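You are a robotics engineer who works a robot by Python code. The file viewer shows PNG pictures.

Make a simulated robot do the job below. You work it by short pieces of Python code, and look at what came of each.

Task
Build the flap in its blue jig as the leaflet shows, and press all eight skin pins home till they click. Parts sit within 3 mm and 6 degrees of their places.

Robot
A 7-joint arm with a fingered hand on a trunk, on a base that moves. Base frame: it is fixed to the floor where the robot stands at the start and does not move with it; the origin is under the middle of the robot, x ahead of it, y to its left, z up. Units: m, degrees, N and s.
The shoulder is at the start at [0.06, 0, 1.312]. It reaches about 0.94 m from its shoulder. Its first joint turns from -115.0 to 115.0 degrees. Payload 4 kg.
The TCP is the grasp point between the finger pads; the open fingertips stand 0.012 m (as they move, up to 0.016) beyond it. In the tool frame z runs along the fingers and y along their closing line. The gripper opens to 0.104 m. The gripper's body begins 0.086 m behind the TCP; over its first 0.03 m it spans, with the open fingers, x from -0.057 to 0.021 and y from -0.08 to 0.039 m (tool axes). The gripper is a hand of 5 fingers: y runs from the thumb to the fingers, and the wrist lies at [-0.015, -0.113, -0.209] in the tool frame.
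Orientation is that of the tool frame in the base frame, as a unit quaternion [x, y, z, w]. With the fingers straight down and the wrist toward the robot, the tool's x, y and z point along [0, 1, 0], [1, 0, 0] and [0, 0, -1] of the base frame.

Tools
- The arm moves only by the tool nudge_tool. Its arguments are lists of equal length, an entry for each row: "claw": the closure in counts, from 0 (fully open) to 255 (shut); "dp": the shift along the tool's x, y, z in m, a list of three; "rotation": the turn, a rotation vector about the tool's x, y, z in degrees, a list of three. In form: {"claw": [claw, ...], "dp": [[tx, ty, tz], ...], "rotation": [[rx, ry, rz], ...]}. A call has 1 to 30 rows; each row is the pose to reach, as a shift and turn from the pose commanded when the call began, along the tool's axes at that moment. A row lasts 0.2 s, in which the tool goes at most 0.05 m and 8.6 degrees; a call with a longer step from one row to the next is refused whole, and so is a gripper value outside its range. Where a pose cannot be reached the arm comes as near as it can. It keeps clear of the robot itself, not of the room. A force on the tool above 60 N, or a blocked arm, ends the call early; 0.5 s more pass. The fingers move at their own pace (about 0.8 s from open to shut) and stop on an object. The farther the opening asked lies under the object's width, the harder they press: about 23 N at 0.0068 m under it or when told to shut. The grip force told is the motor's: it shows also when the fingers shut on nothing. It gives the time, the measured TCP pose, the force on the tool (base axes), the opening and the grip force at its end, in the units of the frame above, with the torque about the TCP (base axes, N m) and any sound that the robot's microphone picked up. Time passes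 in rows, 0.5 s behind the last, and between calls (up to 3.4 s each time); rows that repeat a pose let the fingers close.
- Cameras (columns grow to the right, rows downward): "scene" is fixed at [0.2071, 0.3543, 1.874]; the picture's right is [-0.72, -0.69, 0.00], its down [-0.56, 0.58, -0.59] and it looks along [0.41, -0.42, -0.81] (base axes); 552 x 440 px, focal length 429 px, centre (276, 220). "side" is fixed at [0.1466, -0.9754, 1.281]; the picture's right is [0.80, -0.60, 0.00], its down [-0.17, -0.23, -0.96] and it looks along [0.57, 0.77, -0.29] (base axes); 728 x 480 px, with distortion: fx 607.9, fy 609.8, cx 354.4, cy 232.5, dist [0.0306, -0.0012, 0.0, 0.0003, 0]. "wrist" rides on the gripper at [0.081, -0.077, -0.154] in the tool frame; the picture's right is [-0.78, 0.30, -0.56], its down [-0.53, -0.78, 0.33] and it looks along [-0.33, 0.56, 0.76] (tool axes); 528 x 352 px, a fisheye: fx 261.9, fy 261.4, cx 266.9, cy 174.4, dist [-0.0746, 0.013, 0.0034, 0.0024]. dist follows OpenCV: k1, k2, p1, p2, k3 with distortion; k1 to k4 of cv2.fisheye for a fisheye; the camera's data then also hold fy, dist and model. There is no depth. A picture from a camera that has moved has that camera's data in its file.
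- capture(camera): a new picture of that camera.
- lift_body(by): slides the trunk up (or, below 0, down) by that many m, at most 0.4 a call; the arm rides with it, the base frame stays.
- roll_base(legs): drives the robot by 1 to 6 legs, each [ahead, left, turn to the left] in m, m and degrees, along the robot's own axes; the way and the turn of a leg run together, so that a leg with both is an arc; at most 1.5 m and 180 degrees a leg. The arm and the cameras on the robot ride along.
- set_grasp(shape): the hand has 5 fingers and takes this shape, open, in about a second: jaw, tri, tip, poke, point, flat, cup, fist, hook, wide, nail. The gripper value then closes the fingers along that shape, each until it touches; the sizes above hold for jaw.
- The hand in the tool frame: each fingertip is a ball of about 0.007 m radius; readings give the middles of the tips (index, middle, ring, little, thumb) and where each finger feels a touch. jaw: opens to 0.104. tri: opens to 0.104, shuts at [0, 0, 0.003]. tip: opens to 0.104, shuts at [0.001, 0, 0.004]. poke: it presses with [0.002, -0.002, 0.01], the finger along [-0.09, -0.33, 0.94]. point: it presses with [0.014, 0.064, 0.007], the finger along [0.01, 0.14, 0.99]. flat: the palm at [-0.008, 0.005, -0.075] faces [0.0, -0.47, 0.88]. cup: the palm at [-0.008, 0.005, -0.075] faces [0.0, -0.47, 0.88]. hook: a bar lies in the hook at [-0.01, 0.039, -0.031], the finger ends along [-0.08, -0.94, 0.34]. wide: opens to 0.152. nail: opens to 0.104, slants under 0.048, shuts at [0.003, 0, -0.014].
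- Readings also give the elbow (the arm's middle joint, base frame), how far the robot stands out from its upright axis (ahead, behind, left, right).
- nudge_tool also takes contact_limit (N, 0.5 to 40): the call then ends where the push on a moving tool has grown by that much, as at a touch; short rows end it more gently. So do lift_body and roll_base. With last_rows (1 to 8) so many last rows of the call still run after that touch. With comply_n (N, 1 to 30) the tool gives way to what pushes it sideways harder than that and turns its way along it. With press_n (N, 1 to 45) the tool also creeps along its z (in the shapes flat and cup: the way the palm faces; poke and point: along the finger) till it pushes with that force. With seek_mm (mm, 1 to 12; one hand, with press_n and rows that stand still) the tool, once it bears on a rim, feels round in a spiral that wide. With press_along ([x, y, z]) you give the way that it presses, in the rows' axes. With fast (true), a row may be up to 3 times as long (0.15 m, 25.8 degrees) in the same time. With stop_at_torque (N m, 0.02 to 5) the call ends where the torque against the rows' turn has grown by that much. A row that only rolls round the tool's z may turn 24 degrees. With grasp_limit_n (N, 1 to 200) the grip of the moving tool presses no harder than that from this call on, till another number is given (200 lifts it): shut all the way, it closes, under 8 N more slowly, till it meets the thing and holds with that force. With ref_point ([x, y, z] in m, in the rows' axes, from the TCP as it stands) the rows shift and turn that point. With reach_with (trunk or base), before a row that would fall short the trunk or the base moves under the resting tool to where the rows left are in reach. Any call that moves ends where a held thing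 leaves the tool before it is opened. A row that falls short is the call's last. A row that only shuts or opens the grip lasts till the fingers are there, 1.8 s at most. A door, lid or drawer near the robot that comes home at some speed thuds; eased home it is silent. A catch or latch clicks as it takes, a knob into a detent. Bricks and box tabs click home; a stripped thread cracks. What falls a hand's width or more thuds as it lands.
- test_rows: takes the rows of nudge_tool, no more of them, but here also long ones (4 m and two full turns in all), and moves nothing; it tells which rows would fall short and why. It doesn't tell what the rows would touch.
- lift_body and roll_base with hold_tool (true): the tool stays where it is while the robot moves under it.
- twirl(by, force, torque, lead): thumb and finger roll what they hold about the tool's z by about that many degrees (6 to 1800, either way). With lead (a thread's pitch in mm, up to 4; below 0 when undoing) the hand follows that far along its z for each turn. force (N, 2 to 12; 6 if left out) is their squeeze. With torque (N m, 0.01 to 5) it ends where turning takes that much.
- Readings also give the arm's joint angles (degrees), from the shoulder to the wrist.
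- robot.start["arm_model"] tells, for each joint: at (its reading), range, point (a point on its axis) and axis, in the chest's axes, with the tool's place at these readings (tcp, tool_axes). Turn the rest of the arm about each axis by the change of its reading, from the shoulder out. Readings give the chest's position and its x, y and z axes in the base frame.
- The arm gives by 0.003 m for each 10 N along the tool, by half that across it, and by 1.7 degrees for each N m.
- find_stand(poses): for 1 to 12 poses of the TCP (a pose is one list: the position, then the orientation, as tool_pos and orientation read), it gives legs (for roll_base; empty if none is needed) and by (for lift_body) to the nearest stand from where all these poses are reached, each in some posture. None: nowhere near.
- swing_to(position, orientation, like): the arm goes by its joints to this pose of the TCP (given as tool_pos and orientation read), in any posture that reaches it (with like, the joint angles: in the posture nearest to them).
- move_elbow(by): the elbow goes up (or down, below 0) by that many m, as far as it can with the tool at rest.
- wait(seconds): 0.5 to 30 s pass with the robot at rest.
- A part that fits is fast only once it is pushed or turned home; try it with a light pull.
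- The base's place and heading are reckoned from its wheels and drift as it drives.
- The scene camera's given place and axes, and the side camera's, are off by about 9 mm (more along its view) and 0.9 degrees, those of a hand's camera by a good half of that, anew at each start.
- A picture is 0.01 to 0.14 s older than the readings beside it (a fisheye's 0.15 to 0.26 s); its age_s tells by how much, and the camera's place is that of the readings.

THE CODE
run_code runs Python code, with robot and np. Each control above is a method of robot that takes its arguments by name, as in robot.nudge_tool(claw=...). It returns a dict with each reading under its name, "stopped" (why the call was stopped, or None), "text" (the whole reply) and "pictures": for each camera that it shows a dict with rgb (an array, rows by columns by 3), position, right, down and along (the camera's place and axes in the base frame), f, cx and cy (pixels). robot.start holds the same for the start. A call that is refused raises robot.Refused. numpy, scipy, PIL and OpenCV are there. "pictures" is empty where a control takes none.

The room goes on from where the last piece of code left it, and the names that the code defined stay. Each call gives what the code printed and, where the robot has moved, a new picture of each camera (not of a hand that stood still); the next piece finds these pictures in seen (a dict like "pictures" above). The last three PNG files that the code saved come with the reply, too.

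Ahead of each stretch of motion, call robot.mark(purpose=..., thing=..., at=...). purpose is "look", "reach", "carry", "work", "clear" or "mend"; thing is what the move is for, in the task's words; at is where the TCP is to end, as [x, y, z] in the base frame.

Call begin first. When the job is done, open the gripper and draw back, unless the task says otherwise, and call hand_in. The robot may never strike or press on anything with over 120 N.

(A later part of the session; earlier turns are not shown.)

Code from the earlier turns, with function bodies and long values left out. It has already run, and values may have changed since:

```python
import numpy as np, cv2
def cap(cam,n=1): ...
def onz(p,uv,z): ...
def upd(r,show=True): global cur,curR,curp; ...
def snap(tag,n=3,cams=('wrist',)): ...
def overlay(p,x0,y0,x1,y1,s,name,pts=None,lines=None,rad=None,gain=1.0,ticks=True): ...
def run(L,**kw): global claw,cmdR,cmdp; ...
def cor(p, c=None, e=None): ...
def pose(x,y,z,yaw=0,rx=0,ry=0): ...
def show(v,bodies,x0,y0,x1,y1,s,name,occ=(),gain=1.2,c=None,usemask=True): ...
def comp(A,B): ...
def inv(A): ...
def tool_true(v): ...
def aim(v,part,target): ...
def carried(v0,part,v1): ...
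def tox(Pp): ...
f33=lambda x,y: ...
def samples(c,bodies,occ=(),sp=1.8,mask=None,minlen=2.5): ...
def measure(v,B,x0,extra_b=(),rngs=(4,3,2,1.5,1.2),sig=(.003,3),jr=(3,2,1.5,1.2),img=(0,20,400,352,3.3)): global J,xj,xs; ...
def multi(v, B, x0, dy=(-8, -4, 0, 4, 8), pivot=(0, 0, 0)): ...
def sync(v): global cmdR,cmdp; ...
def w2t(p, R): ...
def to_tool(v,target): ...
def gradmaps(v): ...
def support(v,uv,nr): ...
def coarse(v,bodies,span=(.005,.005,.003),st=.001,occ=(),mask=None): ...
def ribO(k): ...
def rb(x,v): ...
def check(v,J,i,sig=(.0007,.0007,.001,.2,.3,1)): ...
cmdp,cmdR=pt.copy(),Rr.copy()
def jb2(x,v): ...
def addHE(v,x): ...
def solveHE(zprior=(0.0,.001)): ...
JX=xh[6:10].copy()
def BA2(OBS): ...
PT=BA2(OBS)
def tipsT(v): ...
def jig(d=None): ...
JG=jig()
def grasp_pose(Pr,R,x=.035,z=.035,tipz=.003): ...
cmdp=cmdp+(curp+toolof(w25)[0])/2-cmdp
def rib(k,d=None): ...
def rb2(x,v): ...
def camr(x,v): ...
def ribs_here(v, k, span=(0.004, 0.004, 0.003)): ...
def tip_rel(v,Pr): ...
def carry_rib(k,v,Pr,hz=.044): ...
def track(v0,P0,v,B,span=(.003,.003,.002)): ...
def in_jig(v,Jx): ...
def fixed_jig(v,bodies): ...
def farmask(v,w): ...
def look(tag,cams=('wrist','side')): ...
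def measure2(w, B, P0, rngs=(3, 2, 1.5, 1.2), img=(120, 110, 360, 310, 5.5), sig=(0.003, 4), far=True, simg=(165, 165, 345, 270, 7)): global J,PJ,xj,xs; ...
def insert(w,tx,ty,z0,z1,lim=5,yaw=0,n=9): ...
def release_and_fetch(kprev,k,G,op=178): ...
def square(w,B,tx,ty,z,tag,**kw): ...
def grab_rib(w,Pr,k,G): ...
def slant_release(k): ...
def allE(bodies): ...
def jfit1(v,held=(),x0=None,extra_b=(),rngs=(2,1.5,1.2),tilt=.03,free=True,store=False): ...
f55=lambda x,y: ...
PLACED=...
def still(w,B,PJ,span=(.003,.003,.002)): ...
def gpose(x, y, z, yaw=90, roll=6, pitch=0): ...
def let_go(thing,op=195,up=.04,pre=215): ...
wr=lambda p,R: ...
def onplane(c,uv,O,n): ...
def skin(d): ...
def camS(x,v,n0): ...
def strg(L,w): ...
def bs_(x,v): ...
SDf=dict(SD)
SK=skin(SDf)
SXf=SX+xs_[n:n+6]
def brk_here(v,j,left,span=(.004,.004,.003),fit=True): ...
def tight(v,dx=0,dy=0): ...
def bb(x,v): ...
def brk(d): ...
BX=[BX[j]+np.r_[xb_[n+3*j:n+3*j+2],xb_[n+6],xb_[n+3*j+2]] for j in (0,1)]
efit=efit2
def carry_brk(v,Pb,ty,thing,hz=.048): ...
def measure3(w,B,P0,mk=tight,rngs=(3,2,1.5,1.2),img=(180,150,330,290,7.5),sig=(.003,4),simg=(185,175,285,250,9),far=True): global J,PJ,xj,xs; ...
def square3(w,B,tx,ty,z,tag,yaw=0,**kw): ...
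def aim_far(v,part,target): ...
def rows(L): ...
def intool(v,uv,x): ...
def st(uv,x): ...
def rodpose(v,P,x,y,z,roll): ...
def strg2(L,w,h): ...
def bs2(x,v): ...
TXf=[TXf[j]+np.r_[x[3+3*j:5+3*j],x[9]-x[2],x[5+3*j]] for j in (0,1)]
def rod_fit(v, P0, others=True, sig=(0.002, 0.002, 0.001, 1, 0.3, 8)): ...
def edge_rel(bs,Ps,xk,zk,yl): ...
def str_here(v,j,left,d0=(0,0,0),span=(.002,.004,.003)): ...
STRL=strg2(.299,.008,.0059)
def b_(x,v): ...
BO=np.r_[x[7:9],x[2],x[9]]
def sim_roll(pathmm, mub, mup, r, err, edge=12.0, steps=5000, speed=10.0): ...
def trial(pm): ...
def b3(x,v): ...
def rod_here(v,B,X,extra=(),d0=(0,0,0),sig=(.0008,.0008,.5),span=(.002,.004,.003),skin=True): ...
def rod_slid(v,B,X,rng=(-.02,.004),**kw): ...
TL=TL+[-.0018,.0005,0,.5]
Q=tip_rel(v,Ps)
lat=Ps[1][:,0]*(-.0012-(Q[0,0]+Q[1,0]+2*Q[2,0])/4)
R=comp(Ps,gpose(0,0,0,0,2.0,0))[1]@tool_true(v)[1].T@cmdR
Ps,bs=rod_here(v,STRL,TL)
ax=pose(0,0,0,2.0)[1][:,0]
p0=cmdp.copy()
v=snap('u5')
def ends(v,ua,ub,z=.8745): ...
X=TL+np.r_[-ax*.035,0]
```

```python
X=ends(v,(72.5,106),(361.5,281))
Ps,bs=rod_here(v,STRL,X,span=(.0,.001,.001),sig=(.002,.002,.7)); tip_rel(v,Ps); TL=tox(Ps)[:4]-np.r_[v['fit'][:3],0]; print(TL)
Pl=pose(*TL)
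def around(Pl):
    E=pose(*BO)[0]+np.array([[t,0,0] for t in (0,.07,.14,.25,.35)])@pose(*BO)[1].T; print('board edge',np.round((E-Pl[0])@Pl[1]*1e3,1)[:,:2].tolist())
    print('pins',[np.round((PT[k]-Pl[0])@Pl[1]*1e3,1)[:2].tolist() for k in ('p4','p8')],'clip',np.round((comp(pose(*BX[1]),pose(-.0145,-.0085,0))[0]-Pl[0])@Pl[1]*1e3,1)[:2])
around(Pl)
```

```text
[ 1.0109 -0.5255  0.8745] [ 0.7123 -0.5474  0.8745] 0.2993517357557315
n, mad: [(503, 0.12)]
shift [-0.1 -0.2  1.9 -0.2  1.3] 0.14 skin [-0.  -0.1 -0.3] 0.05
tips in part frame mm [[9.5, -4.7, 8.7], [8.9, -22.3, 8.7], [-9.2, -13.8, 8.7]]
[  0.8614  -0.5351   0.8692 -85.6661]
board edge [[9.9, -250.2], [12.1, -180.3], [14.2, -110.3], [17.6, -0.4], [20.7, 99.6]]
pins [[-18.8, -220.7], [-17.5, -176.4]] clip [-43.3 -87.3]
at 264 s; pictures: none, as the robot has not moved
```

```python
ax=pose(0,0,0,3.7)[1][:,0]; p0=cmdp.copy()
ds=[.004,.013,.025,.038,.051,.064,.077,.089,.099,.106,.109,.109]
r=run([(p0-ax*d,cmdR,255) for d in ds],press_n=4.5)
v=snap('u6'); X=TL+np.r_[-ax*.109,0]
show(v,[(STRL,pose(*X)),(SK,pose(*SXf))],30,80,420,352,3,'a.png',gain=1.5)
```

```text
t 266.6 pos [ 0.7391 -0.5446  0.8833] pos-cmd mm [0. 0. 0.] rot-cmd [-0.13 -0.14 -0.27] F [2.6, 0.6, 4.7] T [-0.01, -0.03, 0.0] open 0.0017 grip 2.8 q [-3.1, 72.4, -59.7, 84.7, 46.4, 26.4, 30.5] stopped None
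   > touch: [[0.009, 0.0022, 0.0076], [-0.0081, 0.0033, 0.0085], -, -, [-0.0001, -0.0068, 0.0072]]
   > joints allow a turn about the tool's z of: [100.0, -180.0]
at 267 s; pictures: scene, wrist, side, a.png
```

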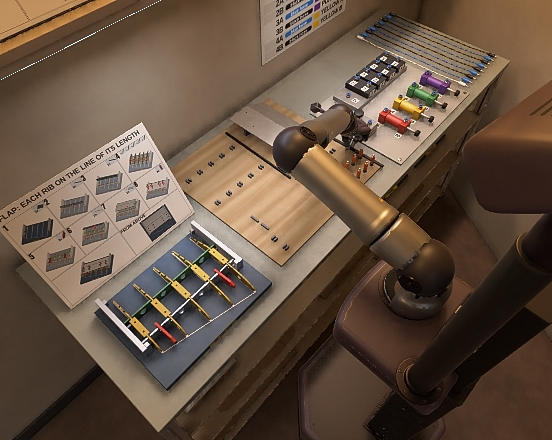

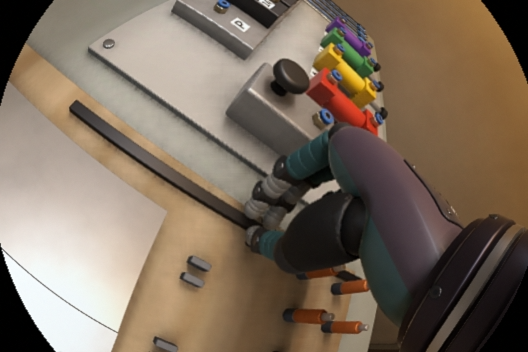

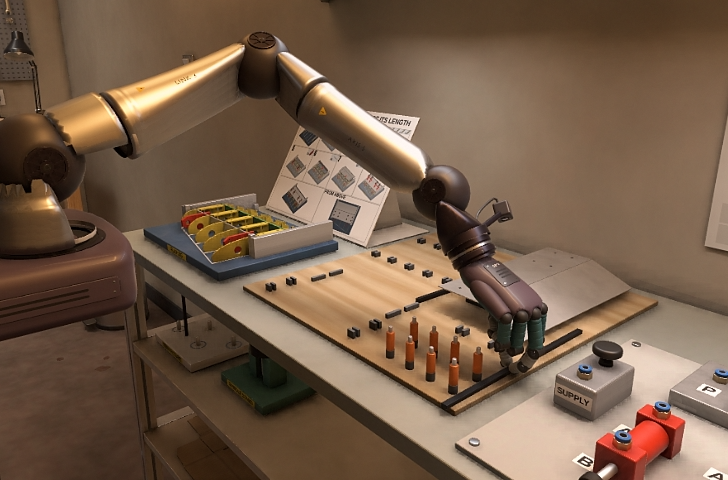

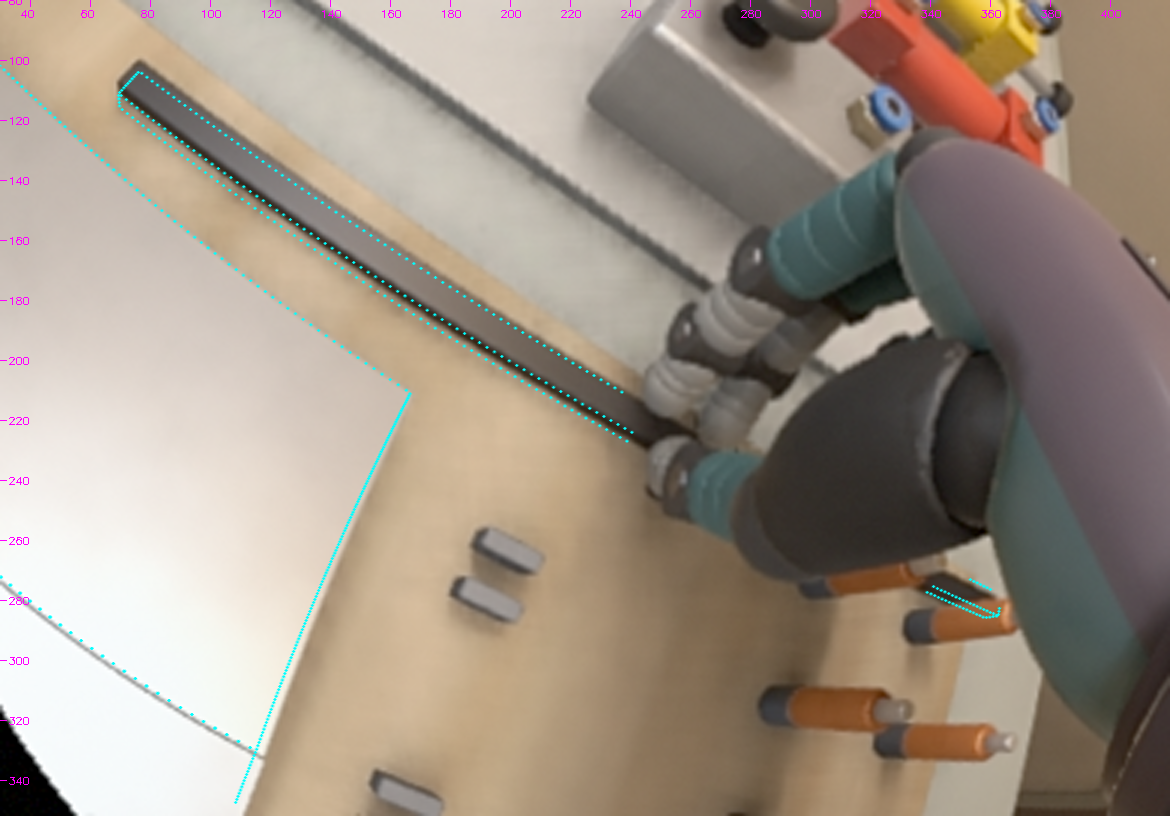

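```python
print(onz(cor(v),(227,113),.868))
Ps,bs=rod_here(v,STRL,X+[0,-.0015,0,0],span=(.0,.002,.002),sig=(.002,.002,.7)); tip_rel(v,Ps); TL=tox(Ps)[:4]-np.r_[v['fit'][:3],0]; print(TL); Pl=pose(*TL); around(Pl)
p0=cmdp.copy()
run([(p0,cmdR,228),(p0+[0,0,.003],cmdR,222),(p0+[.002,0,.012],cmdR,222),(p0+[.006,.001,.024],cmdR,215),(p0+[.009,.002,.031],cmdR,200)])
r=robot.set_grasp(shape='nail'); upd(r,False); claw=0
robot.mark(purpose='mend',thing='black stringer (right)',at=[.748,-.543,.864])
p,R=comp(Pl,gpose(.002,-.005,.018,0,3,0))
p1=cmdp.copy()
L=[(p1,R,90),(p1,R,170),(p1+(p-p1)*.2,R,213),(p1+(p-p1)*.5,R,213),(p1+(p-p1)*.8,R,213)]+[(p,R,213)]*4
run(L)
v=snap('u7'); print(v['tips'])
def nailmask(v):
    m=np.zeros(v['rgb'].shape[:2],np.uint8); m[v['rgb'].max(2)<6]=1
    cv2.fillPoly(m,[np.array([(268,192),(278,170),(305,134),(326,124),(345,119),(378,135),(462,222),(490,210),(528,230),(528,352),(394,352),(362,272),(348,272),(300,304),(256,295),(238,280),(240,262),(248,256),(248,232),(262,224),(280,226),(290,226),(284,214),(270,208)],np.int32)],1)
    return cv2.dilate(m,np.ones((5,5),np.uint8))
v['mask']=nailmask(v); Ps,bs=rod_here(v,STRL,TL); tip_rel(v,Ps)
show(v,bs,60,90,400,340,3.4,'a.png',gain=1.5)
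```

```text
[ 0.8038 -0.623   0.868 ]
n, mad: [(491, 0.16)]
shift [-1.2  1.1  2.6  2.3  1.2] -0.8 skin [-0.3 -0.1 -0.5] 0.17
tips in part frame mm [[10.7, -4.1, 7.7], [9.6, -22.3, 7.4], [-8.6, -14.0, 7.4]]
[  0.7549  -0.5425   0.8692 -86.4707]
board edge [[12.6, -143.4], [13.8, -73.4], [15.0, -3.4], [16.8, 106.6], [18.5, 206.6]]
pins [[-16.5, -114.3], [-15.8, -69.9]] clip [-42.8  18.8]
t 270.6 pos [ 0.7465 -0.5432  0.9111] pos-cmd mm [-1.6 -0.6 -3.2] rot-cmd [-0.13 -0.26 -0.15] F [-0.1, -0.2, 0.4] T [-0.03, 0.0, -0.01] open 0.0214 grip 0.2 q [-4.0, 70.4, -62.0, 83.7, 44.4, 29.9, 31.5] stopped None
   > joints allow a turn about the tool's z of: [100.0, -180.0]
t 274.5 pos [ 0.7489 -0.5444  0.8832] pos-cmd mm [-1.2  0.4 -4. ] rot-cmd [ 0.01  0.21 -0.09] F [-0.2, 0.0, -0.7] T [-0.02, -0.01, -0.03] open 0.0165 grip 0.0 q [-3.6, 73.7, -60.9, 82.8, 45.1, 27.9, 33.6] stopped None
   > mean force: [-0.03, 0.19, 0.01]
   > joints allow a turn about the tool's z of: [100.0, -180.0]
[[ 0.0036  0.0153 -0.0134]
 [-0.0091 -0.0048 -0.0478]
 [-0.0248 -0.0077 -0.055 ]
 [-0.0367 -0.0082 -0.0624]
 [ 0.0028 -0.0156 -0.0148]]
n, mad: [(492, 0.14)]
shift [-0.4 -1.  -0.9  0.1  0.4] -0.03 skin [-0.1 -0.2 -0.3] 0.04
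tips in part frame mm [[18.2, -2.9, 28.3], [-3.6, -15.4, 61.7], [-12.7, -3.6, 28.2]]
at 275 s; pictures: scene, wrist, side, a.png
```

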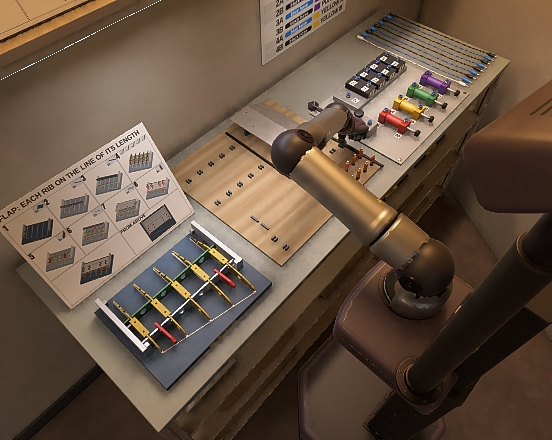

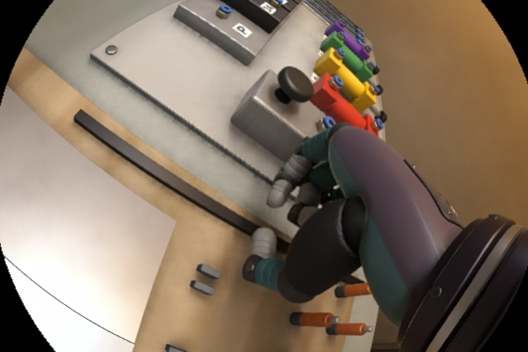

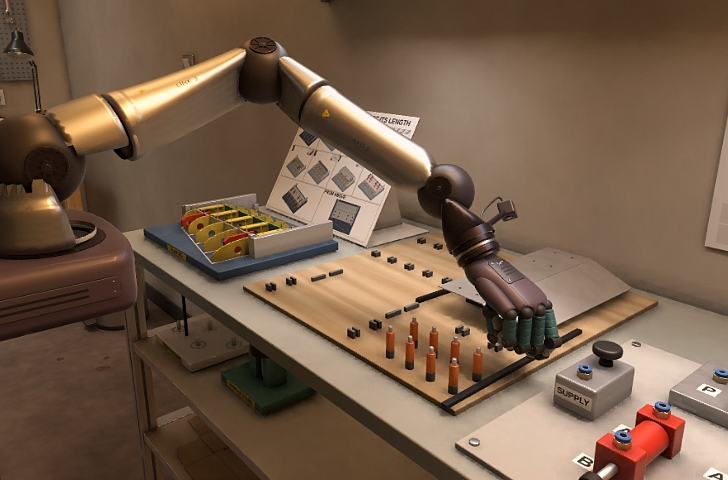

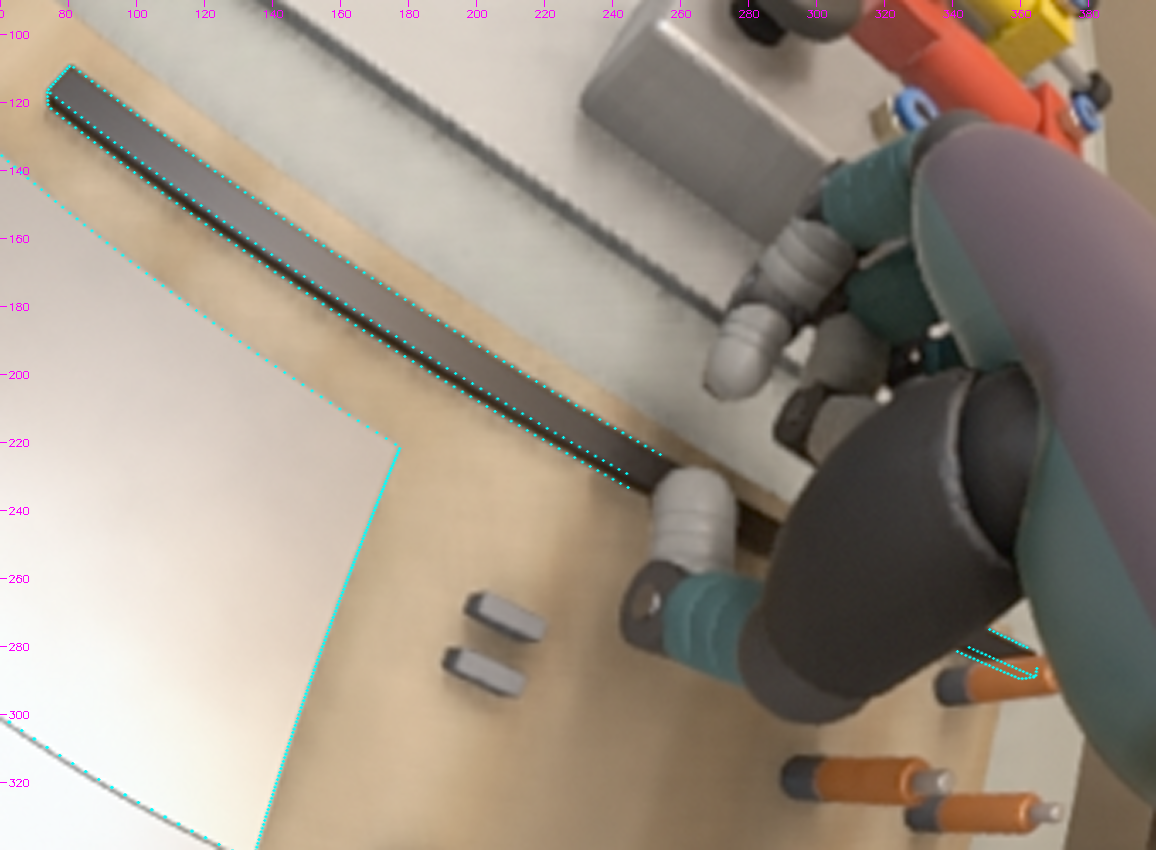

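```python
lat=-Ps[1][:,0]*.0026+Ps[1][:,1]*.0015
p0=cmdp+lat
run([(p0-[0,0,z],cmdR,213) for z in (.003,.009,.014,.0155,.0155)])
r=run([(cmdp,cmdR,213)]*6,press_n=3)
v=snap('u8'); v['mask']=nailmask(v); Ps,bs=rod_here(v,STRL,TL); tip_rel(v,Ps)
```

```text
t 275.7 pos [ 0.7502 -0.5421  0.868 ] pos-cmd mm [-1.2 -0.  -3.7] rot-cmd [ 0.02  0.09 -0.09] F [0.6, 0.2, 0.4] T [0.02, -0.02, -0.02] open 0.0165 grip 0.1 q [-3.6, 75.4, -60.0, 82.3, 45.5, 26.8, 34.6] stopped None
   > joints allow a turn about the tool's z of: [100.0, -180.0]
t 277.2 pos [ 0.7507 -0.541   0.863 ] pos-cmd mm [0. 0. 0.] rot-cmd [ 0.02  0.09 -0.09] F [0.3, 2.2, 3.7] T [0.05, 0.0, 0.0] open 0.0168 grip 0.1 q [-3.3, 76.0, -59.6, 82.0, 45.7, 26.3, 34.8] stopped None
   > mean force: [-0.1, 0.55, 0.56]
   > touch: [[0.0065, 0.0118, -0.0059], -, -, -, [0.0011, -0.0169, -0.0083]]
   > joints allow a turn about the tool's z of: [90.0, -180.0]
n, mad: [(461, 0.16)]
shift [0.1 0.1 0.7 0.3 0.2] 0.01 skin [-0.1 -0.1 -0.5] 0.15
tips in part frame mm [[15.7, -0.8, 6.5], [-6.2, -13.4, 39.9], [-16.6, -2.0, 7.0]]
at 277 s; pictures: scene, wrist, side
```

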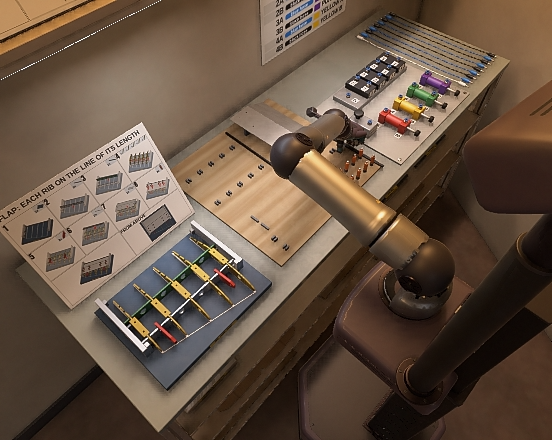

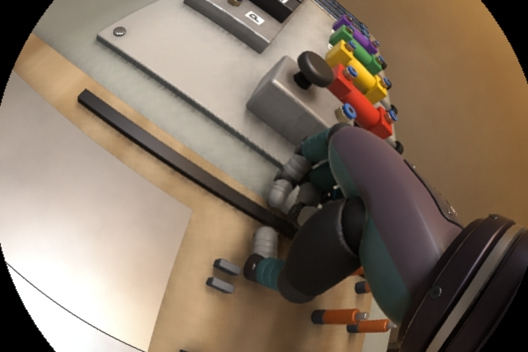

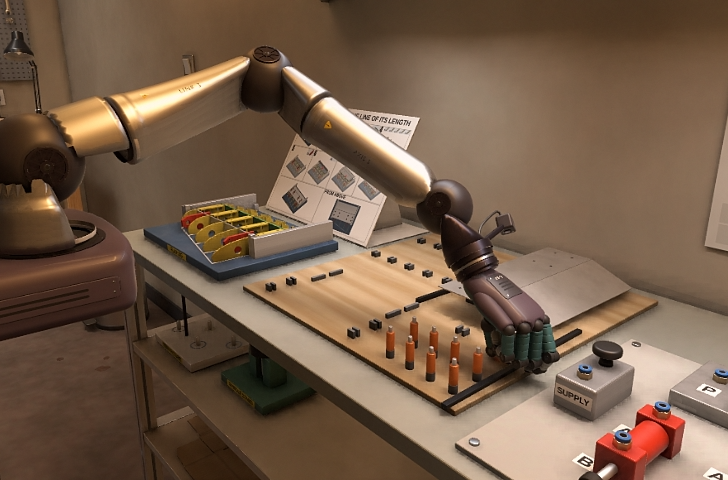

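```python
r=run([(cmdp,cmdR,255)]*8,press_n=3,grasp_limit_n=5)
vg=snap('u9'); print(vg['tips']); vg['mask']=nailmask(vg)
def rod_free(v,B,P0,sig=(.002,.002,.002,2,1.5,12),rngs=(4,3,2,1.5,1.2),far=False,span=(.003,.003,.003)):
    # rod pose in the frame of picture v; turns are taken about its middle
    h=B[0].hi/2; C=comp(P0,pose(0,0,h))
    f=lambda x:comp((C[0]+x[:3],C[1]),comp(pose(0,0,0,x[3],x[4],0),comp(pose(0,0,0,0,0,x[5]),pose(0,0,-h))))
    x=np.zeros(6); x[:3]=coarse(v,[(B,P0)],span=span); x[:3]-=C[1][:,1]*(x[:3]@C[1][:,1])
    x=efit([v]+(v['far'] if far else []),lambda x,v:[(B,f(x))],x,sig,rngs=rngs,names='x y z yaw pitch roll'); return f(x)
Ps=rod_free(vg,STRL,Ps,sig=(.002,.002,.0005,2,.3,10)); tip_rel(vg,Ps)
show(vg,[(STRL,Ps)],60,80,400,330,3.4,'a.png',gain=1.6); overlay(vg,225,170,325,280,8,'b.png',gain=2)
```

```text
t 279.0 pos [ 0.7505 -0.5409  0.8628] pos-cmd mm [0. 0. 0.] rot-cmd [ 0.02 -0.03 -0.2 ] F [-0.6, -0.4, 2.5] T [0.0, 0.02, -0.02] open 0.0049 grip 4.8 q [-3.4, 76.0, -59.5, 82.1, 45.6, 26.2, 34.8] stopped None
   > mean force: [0.34, 0.77, 3.37]
   > touch: [[0.0018, 0.0036, -0.0098], -, -, -, [0.0019, -0.0072, -0.0106]]
   > joints allow a turn about the tool's z of: [90.0, -180.0]
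[[ 0.0038  0.0084 -0.0147]
 [-0.0083 -0.0038 -0.0544]
 [-0.0244 -0.0063 -0.0624]
 [-0.0358 -0.0078 -0.0679]
 [ 0.0028 -0.0117 -0.0161]]
n, mad: [(239, 0.16)]
x 0.0006(0.0005), y 0.0012(0.0002), z -0.0021(0.0005), yaw 1.1646(0.1587), pitch 0.4088(0.2825), roll -3.4646(0.6991)
tips in part frame mm [[10.2, -1.6, 8.8], [-1.9, -13.0, 48.7], [-9.9, -2.1, 10.4]]
at 279 s; pictures: scene, wrist, side, a.png, b.png
```

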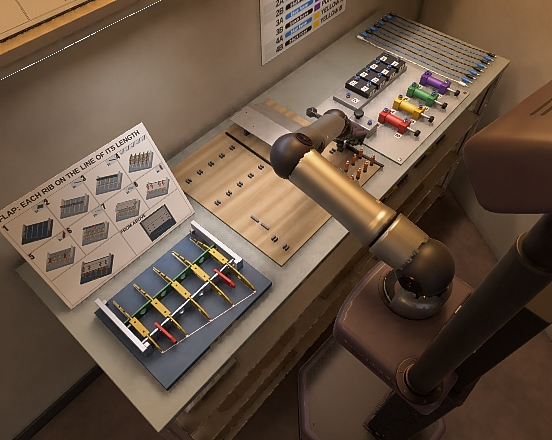

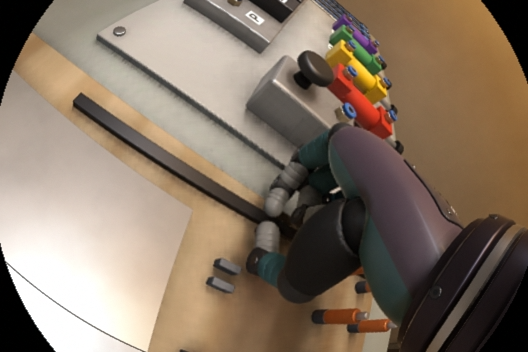

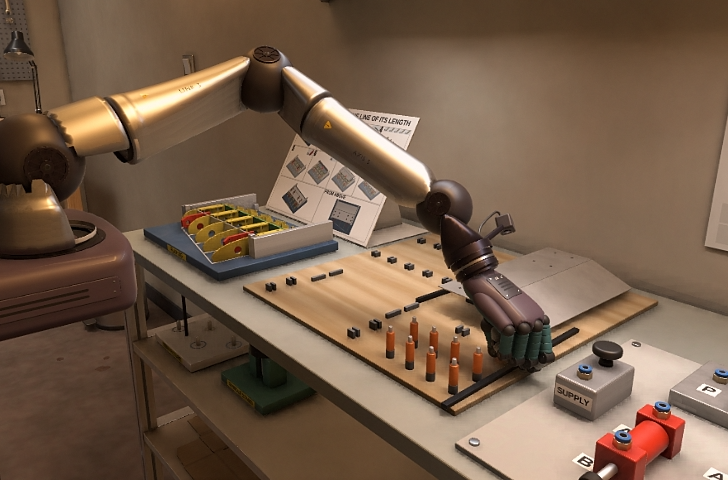

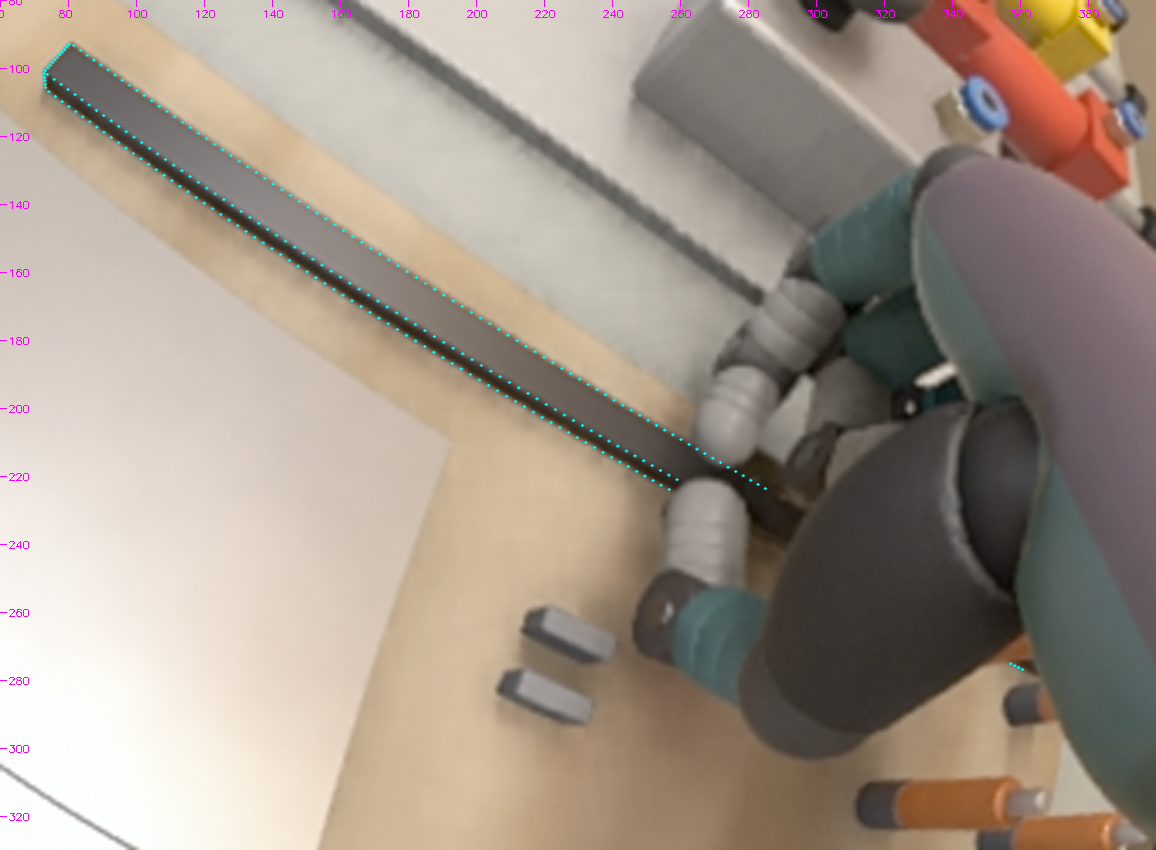

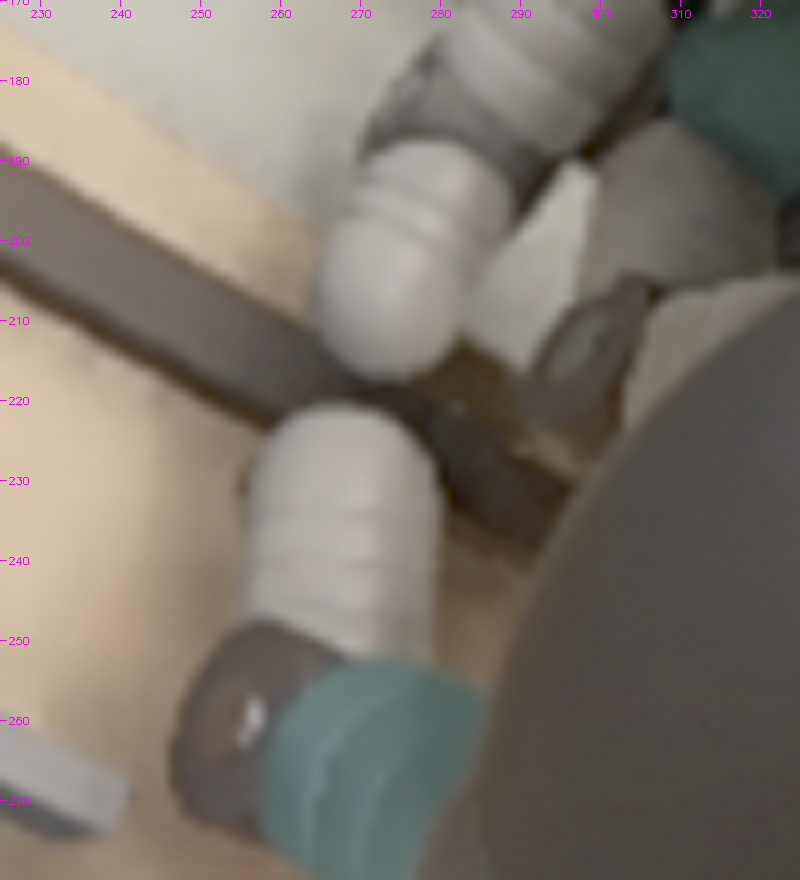

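```python
p0=cmdp.copy()
r=run([(p0+[0,-z*.1,z],cmdR,255) for z in (.004,.010,.013,.013,.013)])
v=look('u10'); v['mask']=nailmask(v); print(v['tips'])
P0=carried(vg,Ps,v)
show(v,[(STRL,P0)],60,80,400,330,3.4,'a.png',gain=1.6); show(v['far'][0],[(STRL,P0)],430,300,610,425,6,'b.png')
```

```text
t 280.1 pos [ 0.7502 -0.5449  0.8733] pos-cmd mm [-0.3 -2.7 -2.5] rot-cmd [ 0.13  0.21 -0.21] F [0.0, 0.0, -0.9] T [-0.02, -0.01, -0.01] open 0.0045 grip 5.0 q [-3.4, 74.7, -60.1, 82.3, 45.0, 27.2, 34.4] stopped None
   > mean force: [-0.16, -0.16, -0.6]
   > touch: [[0.0025, 0.0017, -0.0105], -, -, -, [0.0023, -0.0063, -0.0117]]
   > joints allow a turn about the tool's z of: [90.0, -180.0]
[[ 0.0043  0.0074 -0.0133]
 [-0.0078 -0.0031 -0.0567]
 [-0.0253 -0.006  -0.0642]
 [-0.037  -0.0064 -0.0695]
 [ 0.0019 -0.013  -0.0147]]
at 280 s; pictures: scene, wrist, side, a.png, b.png
```

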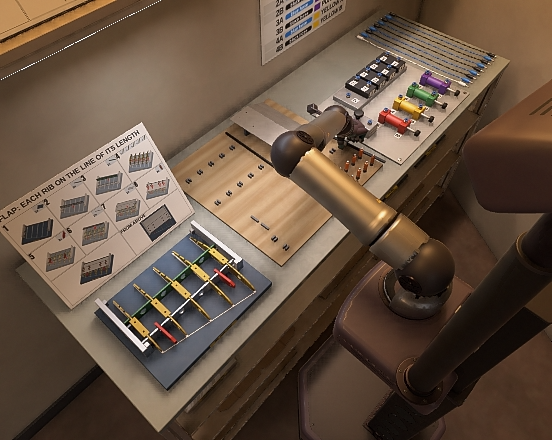

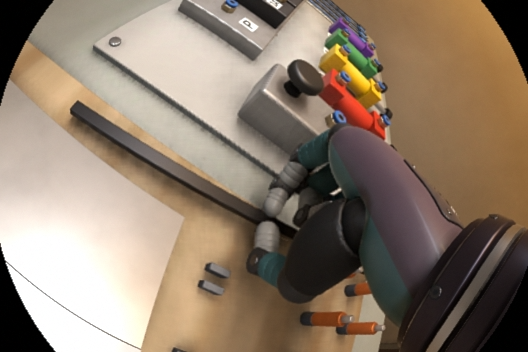

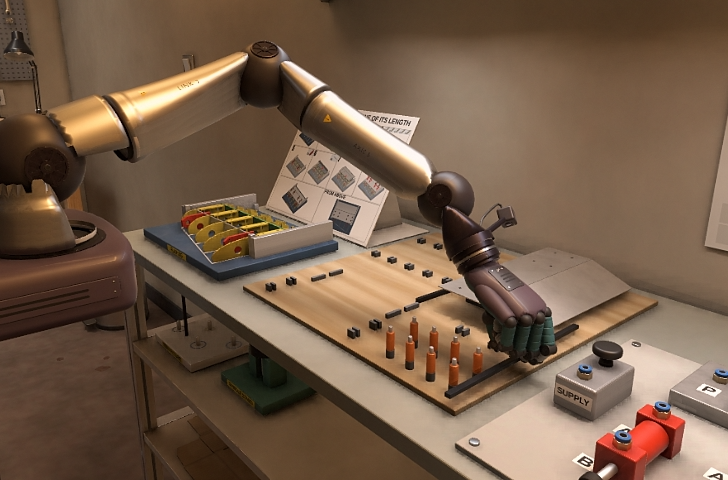

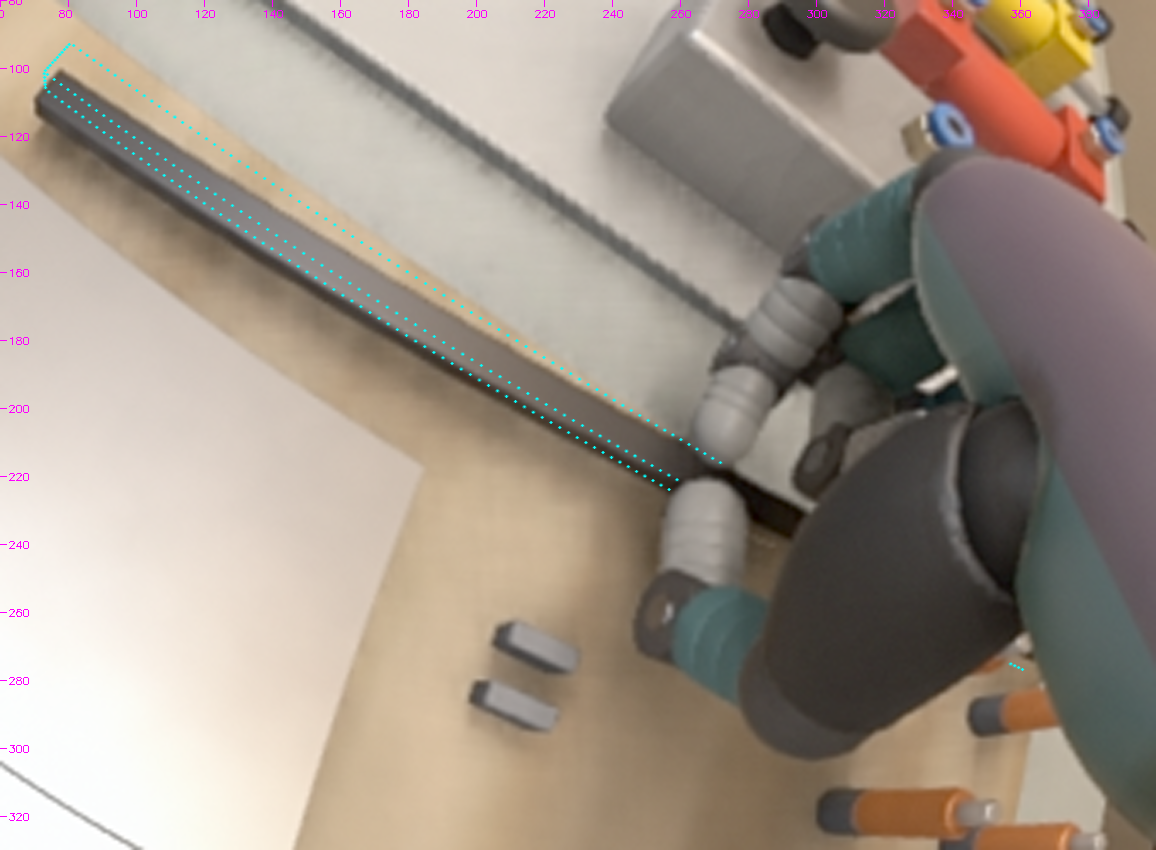

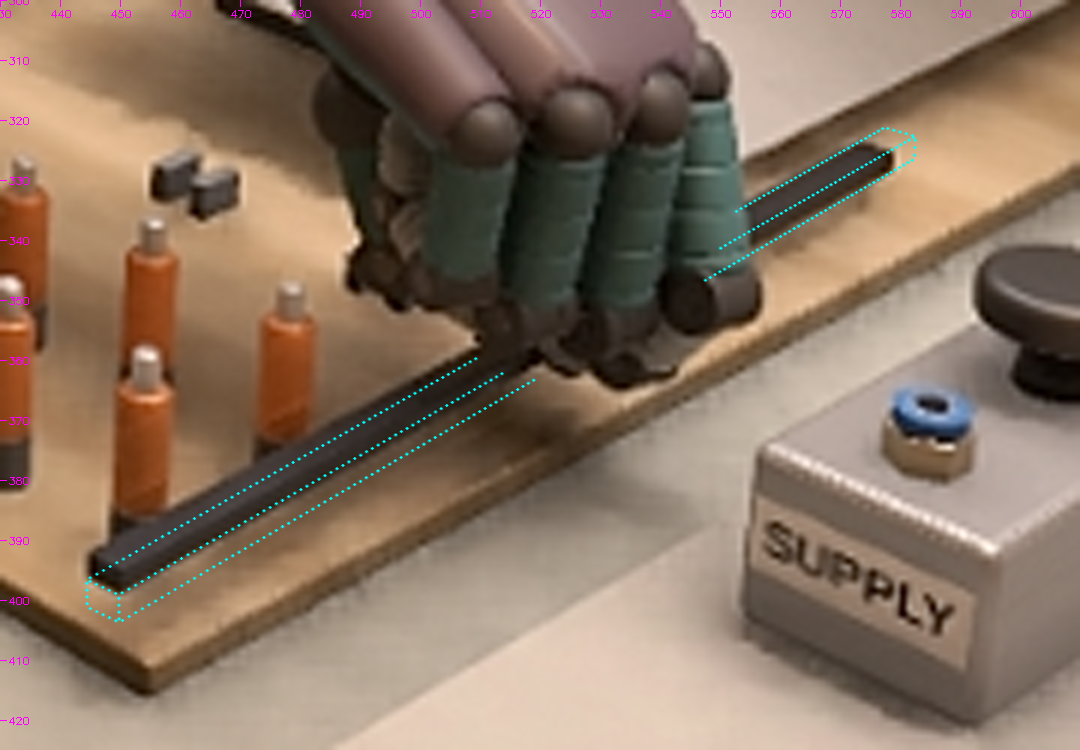

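```python
from PIL import Image
for c in ['scene','side','wrist']:
    p=cap(c,2); Image.fromarray(p['rgb']).resize((p['rgb'].shape[1]*2,p['rgb'].shape[0]*2),Image.LANCZOS).save(f'/tmp/{c}.png')
def desc(B,name):
    print(name)
    for b in B: print('   ',{k:(np.round(np.array(v_)*1e3,1).tolist() if isinstance(v_,(np.ndarray,float,list)) else v_) for k,v_ in b.__dict__.items() if k in ('poly','lo','hi','axis','ax','P2','pts')})
print(JG[0].__dict__.keys())
for n in ['JG','RIB','BRK','STR','STRL','SK','SG']: desc(globals()[n],n)
print([(len(b),np.round(tox(q),4)) for b,q in PLACED])
print(PT,TXf,SXf,SDf,BO,JX)
```

```text
dict_keys(['prof', 'ax', 'lo', 'hi', 'holes', 'smooth', 'c', 'sharp'])
JG
    {'ax': (0, 1), 'lo': -16.0, 'hi': 0}
    {'ax': (1, 2), 'lo': -21.7, 'hi': 167.8}
    {'ax': (0, 2), 'lo': 138.9, 'hi': 150.7}
    {'ax': (0, 2), 'lo': 138.9, 'hi': 150.7}
    {'ax': (0, 2), 'lo': 138.9, 'hi': 150.7}
    {'ax': (0, 2), 'lo': 138.9, 'hi': 150.7}
    {'ax': (0, 1), 'lo': 0, 'hi': 45.0}
    {'ax': (0, 1), 'lo': 0, 'hi': 17.4}
    {'ax': (1, 2), 'lo': -21.7, 'hi': 167.8}
    {'ax': (0, 2), 'lo': -150.7, 'hi': -138.9}
    {'ax': (0, 2), 'lo': -150.7, 'hi': -138.9}
    {'ax': (0, 2), 'lo': -150.7, 'hi': -138.9}
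    {'ax': (0, 2), 'lo': -150.7, 'hi': -138.9}
    {'ax': (0, 1), 'lo': 0, 'hi': 45.0}
    {'ax': (0, 1), 'lo': 0, 'hi': 17.4}
    {'ax': (0, 1), 'lo': 0, 'hi': 0.2}
    {'ax': (0, 1), 'lo': 0, 'hi': 0.2}
    {'ax': (0, 1), 'lo': 0, 'hi': 0.2}
    {'ax': (0, 1), 'lo': 0, 'hi': 0.2}
    {'ax': (0, 1), 'lo': 0, 'hi': 0.2}
RIB
Traceback (most recent call last):
  File "code151", line 8, in <module>
    for n in ['JG','RIB','BRK','STR','STRL','SK','SG']: desc(globals()[n],n)
                                                        ~~~~^^^^^^^^^^^^^^^^
  File "code151", line 6, in desc
    for b in B: print('   ',{k:(np.round(np.array(v_)*1e3,1).tolist() if isinstance(v_,(np.ndarray,float,list)) else v_) for k,v_ in b.__dict__.items() if k in ('poly','lo','hi','axis','ax','P2','pts')})
                                                                                                                                     ^^^^^^^^^^
AttributeError: 'str' object has no attribute '__dict__'. Did you mean: '__dir__'?
at 280 s; pictures: scene.png, side.png, wrist.png
```

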